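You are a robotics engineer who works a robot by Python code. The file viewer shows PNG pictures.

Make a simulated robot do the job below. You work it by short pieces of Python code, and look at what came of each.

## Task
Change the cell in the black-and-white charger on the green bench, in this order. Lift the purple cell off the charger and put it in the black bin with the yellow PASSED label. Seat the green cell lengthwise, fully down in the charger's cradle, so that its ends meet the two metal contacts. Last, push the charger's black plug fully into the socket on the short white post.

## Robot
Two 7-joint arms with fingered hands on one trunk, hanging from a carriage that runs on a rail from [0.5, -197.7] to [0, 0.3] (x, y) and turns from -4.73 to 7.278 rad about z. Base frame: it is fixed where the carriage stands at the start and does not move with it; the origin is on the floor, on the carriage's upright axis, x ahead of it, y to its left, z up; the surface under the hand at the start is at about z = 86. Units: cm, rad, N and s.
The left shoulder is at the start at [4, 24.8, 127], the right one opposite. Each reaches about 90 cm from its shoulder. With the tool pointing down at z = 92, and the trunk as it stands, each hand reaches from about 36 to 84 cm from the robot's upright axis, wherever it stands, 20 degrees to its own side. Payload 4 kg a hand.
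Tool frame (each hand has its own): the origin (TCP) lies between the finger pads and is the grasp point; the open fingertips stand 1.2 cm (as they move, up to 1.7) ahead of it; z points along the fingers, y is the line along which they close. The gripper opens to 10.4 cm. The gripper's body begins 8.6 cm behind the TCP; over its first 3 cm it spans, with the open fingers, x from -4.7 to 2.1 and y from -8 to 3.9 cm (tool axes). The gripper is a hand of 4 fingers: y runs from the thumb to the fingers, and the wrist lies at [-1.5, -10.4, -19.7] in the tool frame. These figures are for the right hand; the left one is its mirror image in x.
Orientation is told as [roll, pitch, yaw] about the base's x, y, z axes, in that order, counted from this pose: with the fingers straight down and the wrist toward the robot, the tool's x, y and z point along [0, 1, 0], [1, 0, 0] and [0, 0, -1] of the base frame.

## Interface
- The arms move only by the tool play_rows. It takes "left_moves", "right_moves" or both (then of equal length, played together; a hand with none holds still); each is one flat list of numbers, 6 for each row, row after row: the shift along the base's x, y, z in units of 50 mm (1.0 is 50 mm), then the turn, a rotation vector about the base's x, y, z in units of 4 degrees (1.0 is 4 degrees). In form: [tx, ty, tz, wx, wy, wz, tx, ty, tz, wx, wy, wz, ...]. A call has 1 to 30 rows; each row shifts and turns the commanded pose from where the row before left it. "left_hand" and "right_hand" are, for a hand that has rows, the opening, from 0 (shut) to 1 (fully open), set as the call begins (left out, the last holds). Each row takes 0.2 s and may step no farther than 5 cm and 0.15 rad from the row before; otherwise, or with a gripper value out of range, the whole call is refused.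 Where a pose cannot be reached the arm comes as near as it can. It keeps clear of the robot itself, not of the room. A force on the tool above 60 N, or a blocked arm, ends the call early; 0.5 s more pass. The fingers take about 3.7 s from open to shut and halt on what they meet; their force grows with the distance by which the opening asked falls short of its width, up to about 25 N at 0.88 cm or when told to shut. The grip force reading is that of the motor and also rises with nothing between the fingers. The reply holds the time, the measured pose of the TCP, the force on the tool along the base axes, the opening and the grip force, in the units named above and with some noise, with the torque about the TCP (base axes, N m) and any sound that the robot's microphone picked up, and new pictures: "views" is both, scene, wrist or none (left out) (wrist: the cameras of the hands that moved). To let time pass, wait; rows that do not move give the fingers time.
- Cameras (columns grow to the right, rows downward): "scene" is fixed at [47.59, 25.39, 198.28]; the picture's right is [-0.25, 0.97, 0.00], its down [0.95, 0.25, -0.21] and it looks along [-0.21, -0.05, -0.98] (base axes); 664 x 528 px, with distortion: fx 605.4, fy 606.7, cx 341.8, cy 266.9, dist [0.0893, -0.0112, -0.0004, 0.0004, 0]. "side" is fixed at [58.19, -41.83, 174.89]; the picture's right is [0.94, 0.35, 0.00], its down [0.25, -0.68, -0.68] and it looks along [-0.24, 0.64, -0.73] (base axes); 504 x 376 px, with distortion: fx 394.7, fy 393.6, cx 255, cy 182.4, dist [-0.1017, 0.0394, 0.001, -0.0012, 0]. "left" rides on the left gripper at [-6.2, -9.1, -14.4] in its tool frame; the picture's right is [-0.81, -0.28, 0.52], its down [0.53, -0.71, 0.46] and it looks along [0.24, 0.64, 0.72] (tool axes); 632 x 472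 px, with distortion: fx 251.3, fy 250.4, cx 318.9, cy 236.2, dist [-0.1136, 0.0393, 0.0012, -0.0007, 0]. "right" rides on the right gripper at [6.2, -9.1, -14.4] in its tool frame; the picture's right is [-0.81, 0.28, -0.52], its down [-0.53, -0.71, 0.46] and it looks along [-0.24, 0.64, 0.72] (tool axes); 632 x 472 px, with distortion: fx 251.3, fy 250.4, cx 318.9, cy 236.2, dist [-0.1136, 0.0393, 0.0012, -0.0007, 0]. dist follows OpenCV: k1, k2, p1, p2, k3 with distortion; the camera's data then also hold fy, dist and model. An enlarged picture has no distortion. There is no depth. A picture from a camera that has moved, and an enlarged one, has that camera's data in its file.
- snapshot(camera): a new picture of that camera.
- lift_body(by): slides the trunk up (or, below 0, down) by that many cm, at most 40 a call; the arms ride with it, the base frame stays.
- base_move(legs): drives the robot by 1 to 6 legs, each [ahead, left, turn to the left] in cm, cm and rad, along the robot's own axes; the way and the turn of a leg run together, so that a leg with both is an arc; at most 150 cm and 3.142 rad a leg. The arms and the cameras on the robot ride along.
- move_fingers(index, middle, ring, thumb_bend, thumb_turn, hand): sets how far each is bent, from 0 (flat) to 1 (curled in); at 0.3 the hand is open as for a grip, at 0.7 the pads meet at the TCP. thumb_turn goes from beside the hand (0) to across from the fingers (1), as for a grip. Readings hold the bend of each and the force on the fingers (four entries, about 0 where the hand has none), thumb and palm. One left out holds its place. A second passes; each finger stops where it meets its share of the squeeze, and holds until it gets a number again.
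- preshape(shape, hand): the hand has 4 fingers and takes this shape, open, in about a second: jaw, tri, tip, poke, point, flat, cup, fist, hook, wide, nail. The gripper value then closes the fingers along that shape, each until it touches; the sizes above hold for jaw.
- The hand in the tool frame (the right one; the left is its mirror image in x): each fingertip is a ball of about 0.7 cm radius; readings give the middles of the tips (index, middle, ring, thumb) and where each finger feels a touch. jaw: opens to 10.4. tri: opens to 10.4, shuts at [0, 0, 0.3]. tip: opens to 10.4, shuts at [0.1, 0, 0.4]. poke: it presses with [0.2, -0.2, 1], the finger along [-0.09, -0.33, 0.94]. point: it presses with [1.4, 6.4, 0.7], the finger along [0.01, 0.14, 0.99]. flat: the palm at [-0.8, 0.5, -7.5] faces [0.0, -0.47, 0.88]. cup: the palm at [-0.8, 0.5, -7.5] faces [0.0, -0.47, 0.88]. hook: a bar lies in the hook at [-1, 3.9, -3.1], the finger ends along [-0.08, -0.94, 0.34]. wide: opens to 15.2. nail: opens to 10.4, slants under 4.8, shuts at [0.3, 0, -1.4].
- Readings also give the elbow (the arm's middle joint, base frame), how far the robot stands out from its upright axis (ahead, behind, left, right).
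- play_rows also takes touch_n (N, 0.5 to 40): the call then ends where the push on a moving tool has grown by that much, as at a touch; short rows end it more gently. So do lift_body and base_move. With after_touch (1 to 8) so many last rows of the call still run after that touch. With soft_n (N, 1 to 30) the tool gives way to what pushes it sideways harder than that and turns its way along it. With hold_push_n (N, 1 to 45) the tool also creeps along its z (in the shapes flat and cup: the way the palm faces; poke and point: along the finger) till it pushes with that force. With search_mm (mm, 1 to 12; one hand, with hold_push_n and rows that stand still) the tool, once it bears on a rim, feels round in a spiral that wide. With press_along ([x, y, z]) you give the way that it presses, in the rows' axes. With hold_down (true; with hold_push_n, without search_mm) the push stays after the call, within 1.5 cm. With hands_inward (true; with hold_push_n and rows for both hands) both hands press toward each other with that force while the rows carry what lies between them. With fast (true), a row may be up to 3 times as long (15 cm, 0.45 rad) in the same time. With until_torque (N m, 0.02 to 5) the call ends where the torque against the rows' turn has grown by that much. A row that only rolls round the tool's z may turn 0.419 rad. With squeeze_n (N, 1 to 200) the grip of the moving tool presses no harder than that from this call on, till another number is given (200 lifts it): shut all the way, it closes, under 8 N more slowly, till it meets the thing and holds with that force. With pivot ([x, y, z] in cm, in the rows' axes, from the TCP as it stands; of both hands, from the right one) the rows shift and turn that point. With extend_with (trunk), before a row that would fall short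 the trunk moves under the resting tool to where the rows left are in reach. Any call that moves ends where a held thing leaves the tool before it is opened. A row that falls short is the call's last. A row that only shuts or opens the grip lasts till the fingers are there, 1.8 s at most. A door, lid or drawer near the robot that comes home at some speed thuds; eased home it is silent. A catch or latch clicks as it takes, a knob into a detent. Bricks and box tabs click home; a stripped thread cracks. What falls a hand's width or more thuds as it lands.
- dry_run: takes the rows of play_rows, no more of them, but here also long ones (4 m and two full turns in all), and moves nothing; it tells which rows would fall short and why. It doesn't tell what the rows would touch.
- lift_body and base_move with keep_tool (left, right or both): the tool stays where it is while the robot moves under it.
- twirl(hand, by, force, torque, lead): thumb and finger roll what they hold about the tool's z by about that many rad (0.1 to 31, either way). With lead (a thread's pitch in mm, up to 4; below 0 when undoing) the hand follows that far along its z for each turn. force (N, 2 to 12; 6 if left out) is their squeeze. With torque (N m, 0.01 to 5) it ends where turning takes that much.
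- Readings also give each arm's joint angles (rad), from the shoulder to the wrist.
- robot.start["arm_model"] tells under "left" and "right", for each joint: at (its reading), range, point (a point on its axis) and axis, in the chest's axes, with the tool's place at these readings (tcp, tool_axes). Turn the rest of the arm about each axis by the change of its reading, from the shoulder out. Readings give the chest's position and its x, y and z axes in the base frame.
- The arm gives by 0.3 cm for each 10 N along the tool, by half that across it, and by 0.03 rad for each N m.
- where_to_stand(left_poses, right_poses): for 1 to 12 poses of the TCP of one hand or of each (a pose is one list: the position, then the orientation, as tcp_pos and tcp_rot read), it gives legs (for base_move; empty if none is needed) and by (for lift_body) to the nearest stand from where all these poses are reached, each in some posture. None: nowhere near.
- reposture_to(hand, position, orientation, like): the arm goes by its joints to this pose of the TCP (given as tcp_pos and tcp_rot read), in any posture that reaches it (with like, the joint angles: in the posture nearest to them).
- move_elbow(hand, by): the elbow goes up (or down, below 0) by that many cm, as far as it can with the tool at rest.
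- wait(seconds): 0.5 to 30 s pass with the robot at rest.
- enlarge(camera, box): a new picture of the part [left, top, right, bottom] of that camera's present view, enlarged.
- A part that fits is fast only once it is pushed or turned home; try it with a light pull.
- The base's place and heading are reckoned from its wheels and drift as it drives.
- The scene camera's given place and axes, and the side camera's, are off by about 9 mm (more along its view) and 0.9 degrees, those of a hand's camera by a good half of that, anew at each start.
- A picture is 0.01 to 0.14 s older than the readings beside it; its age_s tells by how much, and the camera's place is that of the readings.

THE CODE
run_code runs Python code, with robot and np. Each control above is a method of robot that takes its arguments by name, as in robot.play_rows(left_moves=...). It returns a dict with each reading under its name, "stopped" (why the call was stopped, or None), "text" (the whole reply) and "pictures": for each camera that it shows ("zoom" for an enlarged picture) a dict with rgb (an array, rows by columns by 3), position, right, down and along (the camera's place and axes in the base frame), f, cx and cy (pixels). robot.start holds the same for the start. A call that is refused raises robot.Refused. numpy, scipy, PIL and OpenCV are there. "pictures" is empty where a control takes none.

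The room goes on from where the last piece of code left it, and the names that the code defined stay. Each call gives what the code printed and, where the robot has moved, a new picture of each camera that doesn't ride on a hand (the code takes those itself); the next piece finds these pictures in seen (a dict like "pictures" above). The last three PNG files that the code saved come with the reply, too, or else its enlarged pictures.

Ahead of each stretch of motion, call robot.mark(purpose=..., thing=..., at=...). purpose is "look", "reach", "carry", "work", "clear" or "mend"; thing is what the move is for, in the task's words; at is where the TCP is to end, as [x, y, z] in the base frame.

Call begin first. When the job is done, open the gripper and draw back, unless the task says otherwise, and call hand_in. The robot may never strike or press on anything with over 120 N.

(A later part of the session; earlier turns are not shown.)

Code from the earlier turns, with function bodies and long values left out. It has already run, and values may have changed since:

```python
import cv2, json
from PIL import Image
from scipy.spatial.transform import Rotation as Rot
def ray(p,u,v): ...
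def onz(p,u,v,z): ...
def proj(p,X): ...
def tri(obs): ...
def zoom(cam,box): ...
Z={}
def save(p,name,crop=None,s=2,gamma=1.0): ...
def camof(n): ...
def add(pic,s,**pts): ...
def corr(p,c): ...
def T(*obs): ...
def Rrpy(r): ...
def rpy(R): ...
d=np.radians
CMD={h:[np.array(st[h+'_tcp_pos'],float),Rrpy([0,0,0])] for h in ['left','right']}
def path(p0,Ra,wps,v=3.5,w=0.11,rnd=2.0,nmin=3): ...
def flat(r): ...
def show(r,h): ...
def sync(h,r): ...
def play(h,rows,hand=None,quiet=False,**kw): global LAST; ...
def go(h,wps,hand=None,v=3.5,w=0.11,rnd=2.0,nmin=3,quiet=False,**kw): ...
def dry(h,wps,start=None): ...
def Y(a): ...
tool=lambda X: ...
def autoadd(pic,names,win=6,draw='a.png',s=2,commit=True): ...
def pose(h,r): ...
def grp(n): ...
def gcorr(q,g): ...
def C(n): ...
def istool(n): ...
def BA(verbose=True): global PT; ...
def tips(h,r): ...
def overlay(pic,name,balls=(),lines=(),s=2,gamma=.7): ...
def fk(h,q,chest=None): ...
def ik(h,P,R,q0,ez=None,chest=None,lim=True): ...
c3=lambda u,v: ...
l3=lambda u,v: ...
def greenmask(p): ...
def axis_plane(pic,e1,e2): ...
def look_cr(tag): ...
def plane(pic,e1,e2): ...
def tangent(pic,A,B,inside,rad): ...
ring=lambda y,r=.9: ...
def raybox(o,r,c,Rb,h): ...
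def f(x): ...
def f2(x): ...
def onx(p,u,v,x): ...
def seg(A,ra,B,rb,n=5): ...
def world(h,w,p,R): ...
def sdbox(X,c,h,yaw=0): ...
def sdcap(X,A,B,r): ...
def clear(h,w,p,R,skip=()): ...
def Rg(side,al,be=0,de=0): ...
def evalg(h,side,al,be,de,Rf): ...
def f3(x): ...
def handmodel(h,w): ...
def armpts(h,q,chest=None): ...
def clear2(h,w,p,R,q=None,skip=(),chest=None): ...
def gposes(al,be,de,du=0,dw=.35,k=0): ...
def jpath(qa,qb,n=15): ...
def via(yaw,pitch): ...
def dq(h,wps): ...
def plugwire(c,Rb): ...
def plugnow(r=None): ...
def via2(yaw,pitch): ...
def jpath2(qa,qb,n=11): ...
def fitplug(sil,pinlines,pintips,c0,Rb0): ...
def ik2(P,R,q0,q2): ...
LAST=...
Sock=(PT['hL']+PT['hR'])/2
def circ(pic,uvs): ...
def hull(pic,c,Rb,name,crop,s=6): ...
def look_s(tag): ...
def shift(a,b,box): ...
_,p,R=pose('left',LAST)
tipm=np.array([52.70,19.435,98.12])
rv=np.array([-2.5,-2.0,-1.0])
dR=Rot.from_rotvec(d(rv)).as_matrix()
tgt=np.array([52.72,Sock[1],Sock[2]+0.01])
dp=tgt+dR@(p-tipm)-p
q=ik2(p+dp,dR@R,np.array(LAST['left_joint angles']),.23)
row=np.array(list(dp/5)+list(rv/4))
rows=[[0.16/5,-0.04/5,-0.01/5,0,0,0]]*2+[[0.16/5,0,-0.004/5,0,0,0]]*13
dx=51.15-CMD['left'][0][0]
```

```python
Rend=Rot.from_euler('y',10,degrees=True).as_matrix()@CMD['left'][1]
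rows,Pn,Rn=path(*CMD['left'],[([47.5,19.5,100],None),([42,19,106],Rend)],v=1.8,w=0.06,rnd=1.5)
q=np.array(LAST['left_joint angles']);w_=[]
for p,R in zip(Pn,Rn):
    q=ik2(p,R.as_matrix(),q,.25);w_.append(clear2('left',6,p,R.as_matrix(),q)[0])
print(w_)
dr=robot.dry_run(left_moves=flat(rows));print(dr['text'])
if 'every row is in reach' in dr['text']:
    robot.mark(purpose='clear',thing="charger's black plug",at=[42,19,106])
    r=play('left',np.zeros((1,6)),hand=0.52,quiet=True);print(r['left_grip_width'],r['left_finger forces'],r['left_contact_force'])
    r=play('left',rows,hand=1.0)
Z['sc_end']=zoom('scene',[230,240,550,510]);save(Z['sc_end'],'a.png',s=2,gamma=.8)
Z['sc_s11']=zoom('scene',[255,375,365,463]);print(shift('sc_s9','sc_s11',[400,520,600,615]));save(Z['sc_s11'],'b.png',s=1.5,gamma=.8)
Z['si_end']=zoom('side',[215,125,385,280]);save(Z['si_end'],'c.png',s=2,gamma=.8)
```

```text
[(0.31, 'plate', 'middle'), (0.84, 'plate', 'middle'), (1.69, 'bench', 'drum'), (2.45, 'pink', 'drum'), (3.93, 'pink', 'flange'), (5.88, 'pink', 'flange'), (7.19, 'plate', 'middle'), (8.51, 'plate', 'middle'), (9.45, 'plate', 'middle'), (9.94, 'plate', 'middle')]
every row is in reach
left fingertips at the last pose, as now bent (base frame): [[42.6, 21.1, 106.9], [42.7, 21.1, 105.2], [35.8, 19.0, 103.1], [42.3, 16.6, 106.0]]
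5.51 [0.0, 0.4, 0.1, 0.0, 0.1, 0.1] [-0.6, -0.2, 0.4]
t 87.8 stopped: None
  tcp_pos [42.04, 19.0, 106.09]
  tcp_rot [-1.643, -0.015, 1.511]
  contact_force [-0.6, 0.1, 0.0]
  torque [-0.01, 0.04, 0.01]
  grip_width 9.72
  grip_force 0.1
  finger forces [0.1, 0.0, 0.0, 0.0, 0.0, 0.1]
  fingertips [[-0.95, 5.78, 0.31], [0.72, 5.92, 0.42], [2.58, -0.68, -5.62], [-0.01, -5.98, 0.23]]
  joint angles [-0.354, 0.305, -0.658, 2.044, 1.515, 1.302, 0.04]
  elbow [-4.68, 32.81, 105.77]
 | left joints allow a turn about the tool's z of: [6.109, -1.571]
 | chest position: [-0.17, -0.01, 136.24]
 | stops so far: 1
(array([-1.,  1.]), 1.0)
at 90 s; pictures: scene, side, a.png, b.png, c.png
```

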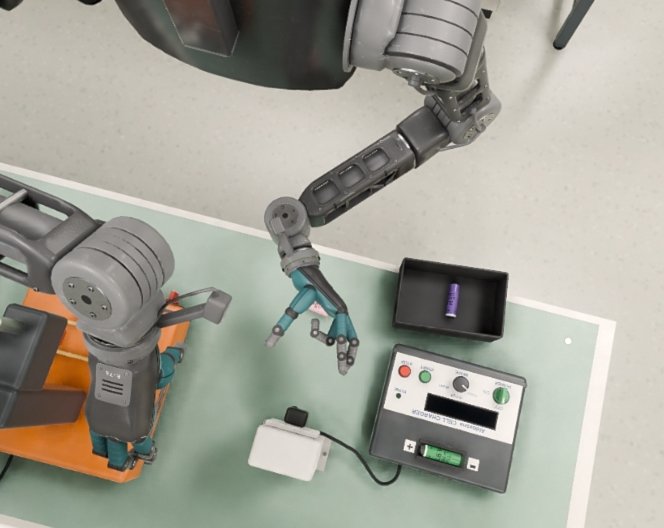

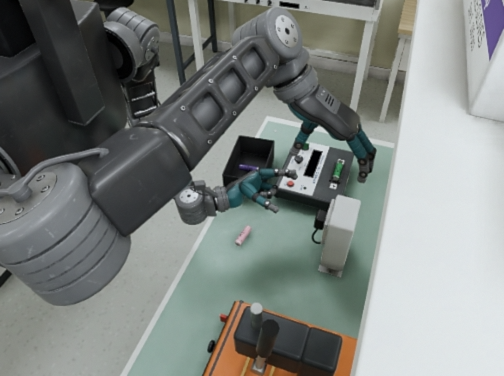

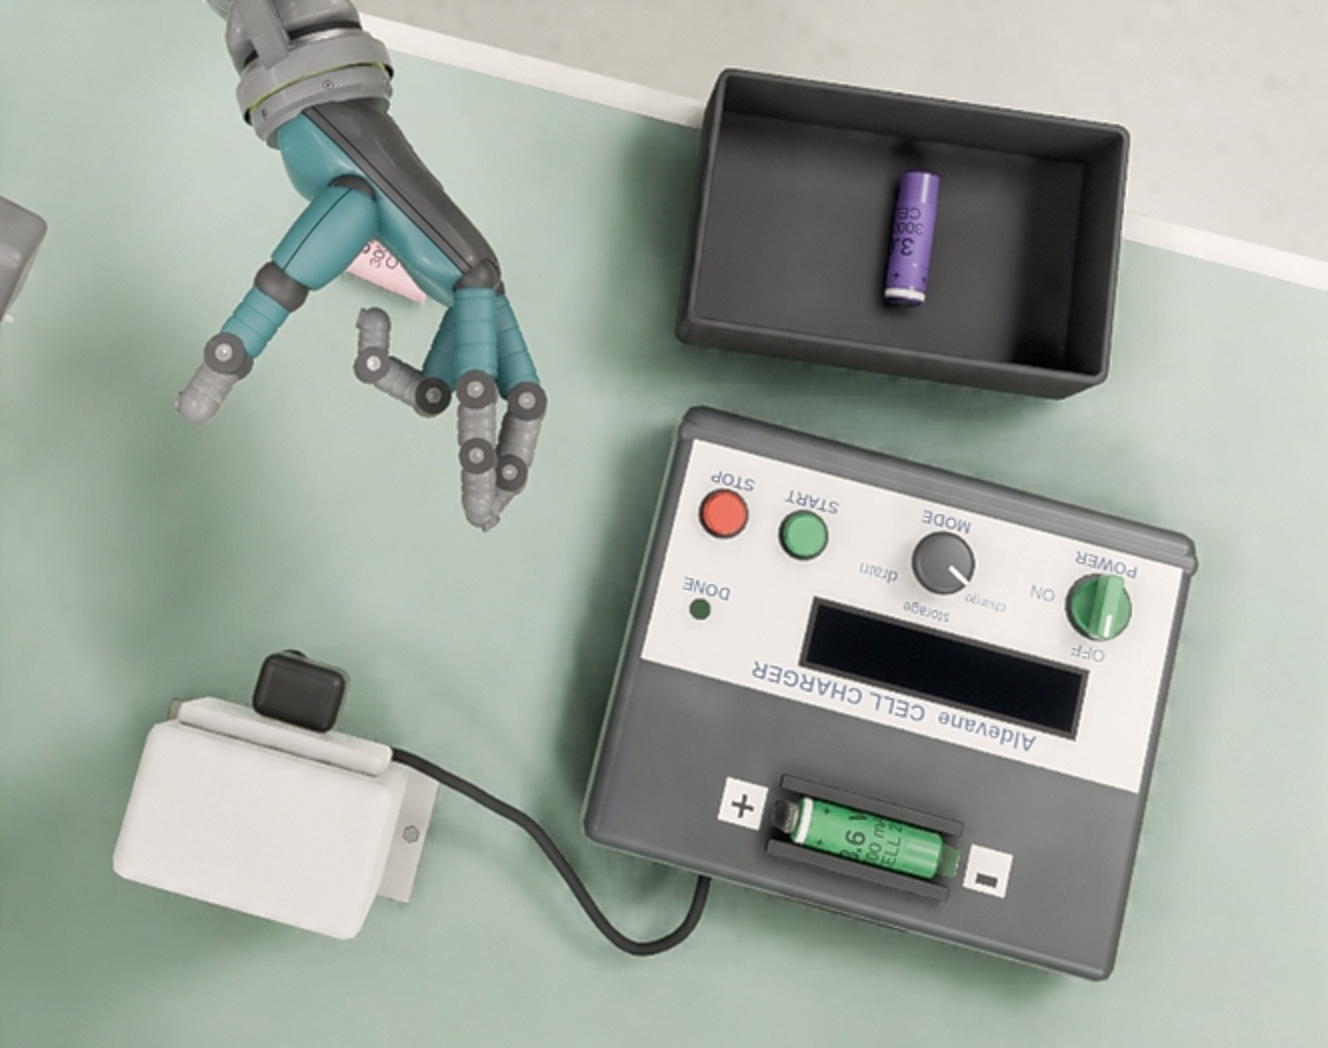

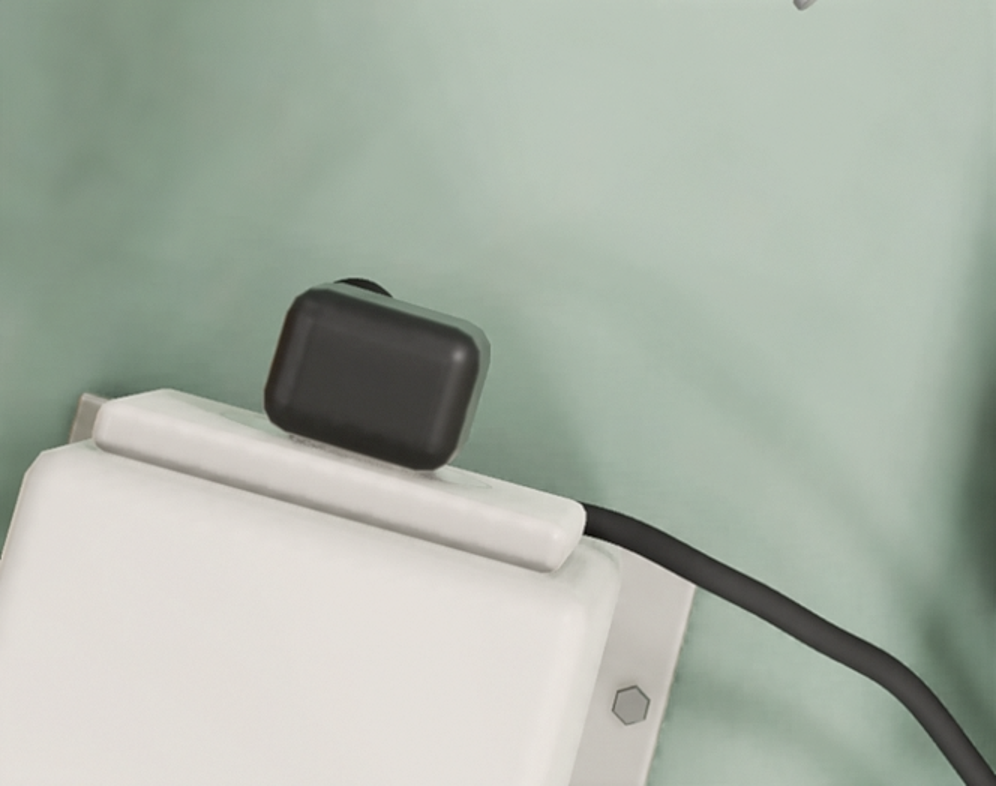

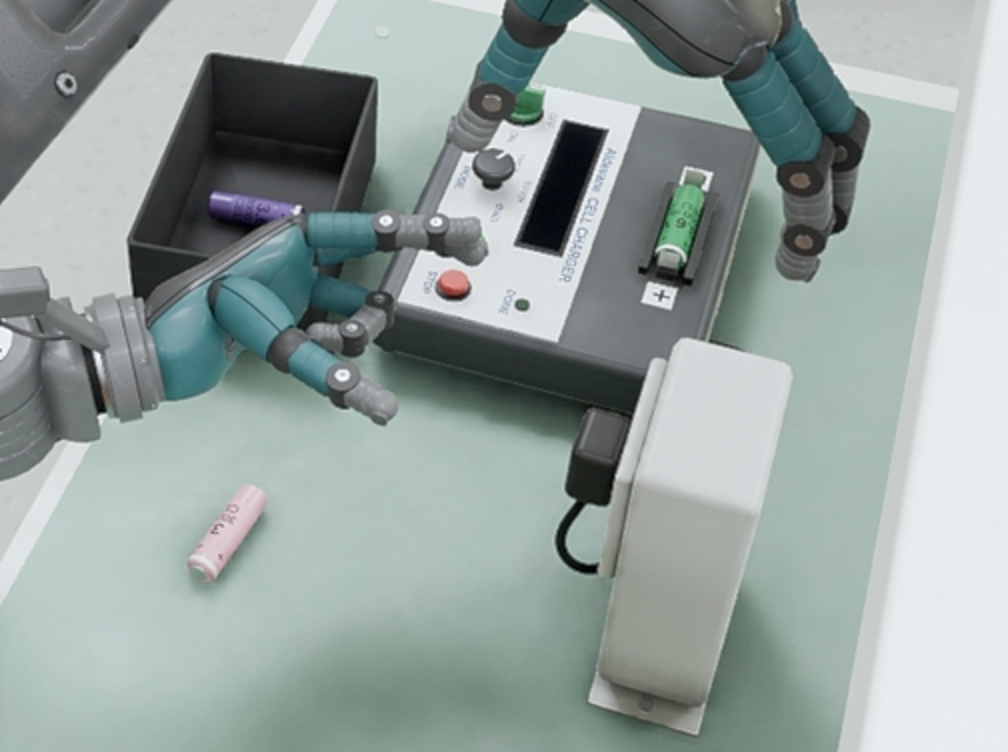

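```python
Z['sc_f']=zoom('scene',[390,405,500,493]);Z['si_f']=zoom('side',[300,135,384,198])
zc=(PT['pNL'][2]+PT['mNL'][2])/2+0.88
def cylhull(pic,name,crop,s):
    P=np.array([[51.46+.92*np.cos(t),y,zc+.92*np.sin(t)] for y in(41.45,47.55) for t in np.linspace(0,6.28,60)])
    im=(255*(Z[pic]['rgb']/255.)**.7).astype(np.uint8)[crop[1]:crop[3],crop[0]:crop[2]];im=cv2.resize(im,None,fx=s,fy=s,interpolation=cv2.INTER_CUBIC)
    uv=(proj(C(pic),P)-crop[:2]+.5)*s-.5;cv2.polylines(im,[cv2.convexHull(np.round(uv).astype(np.int32))],True,(255,255,0),1,cv2.LINE_AA);Image.fromarray(im).save(name)
cylhull('sc_f','a.png',[120,170,490,430],3);cylhull('si_f','b.png',[150,130,300,310],5);cylhull('l_s1','c.png',[270,70,450,340],3)
```

```text
at 93 s; pictures: a.png, b.png, c.png
```

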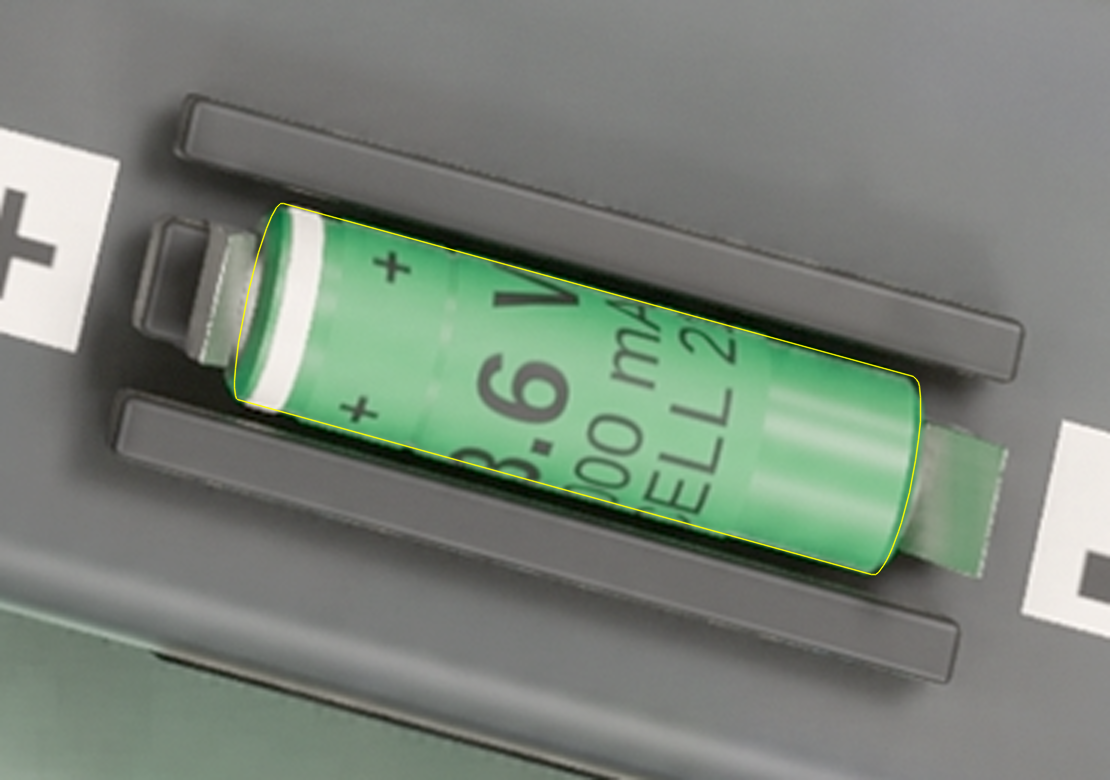

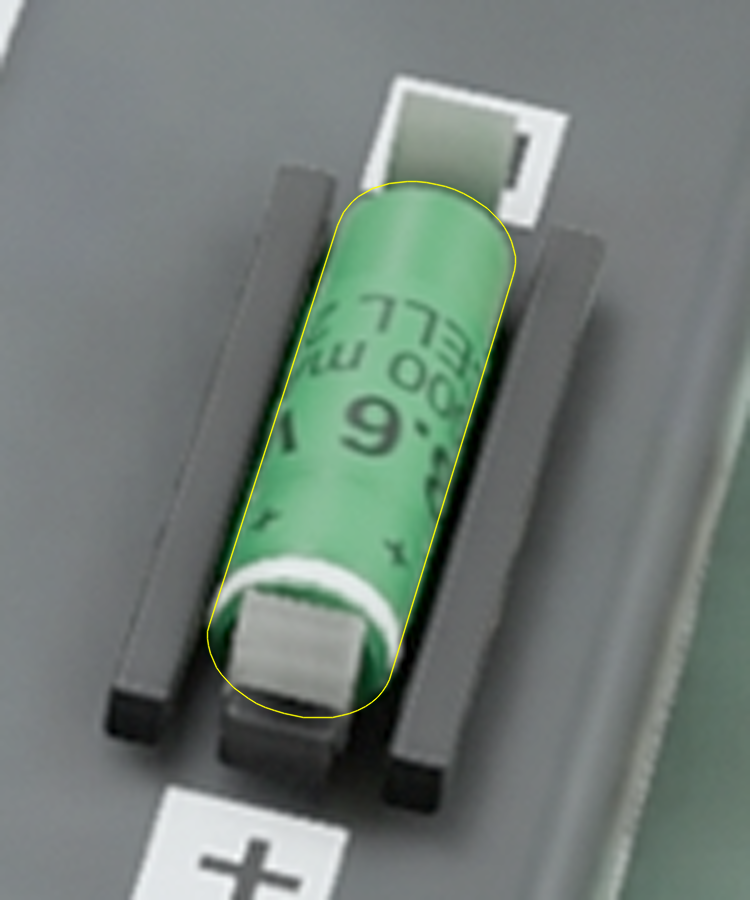

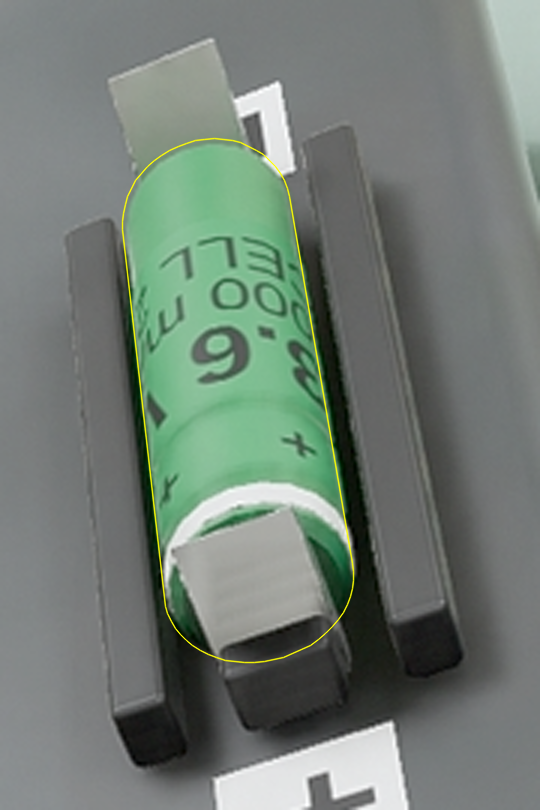

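Request:
hand_in()

```text
Handed in.
```

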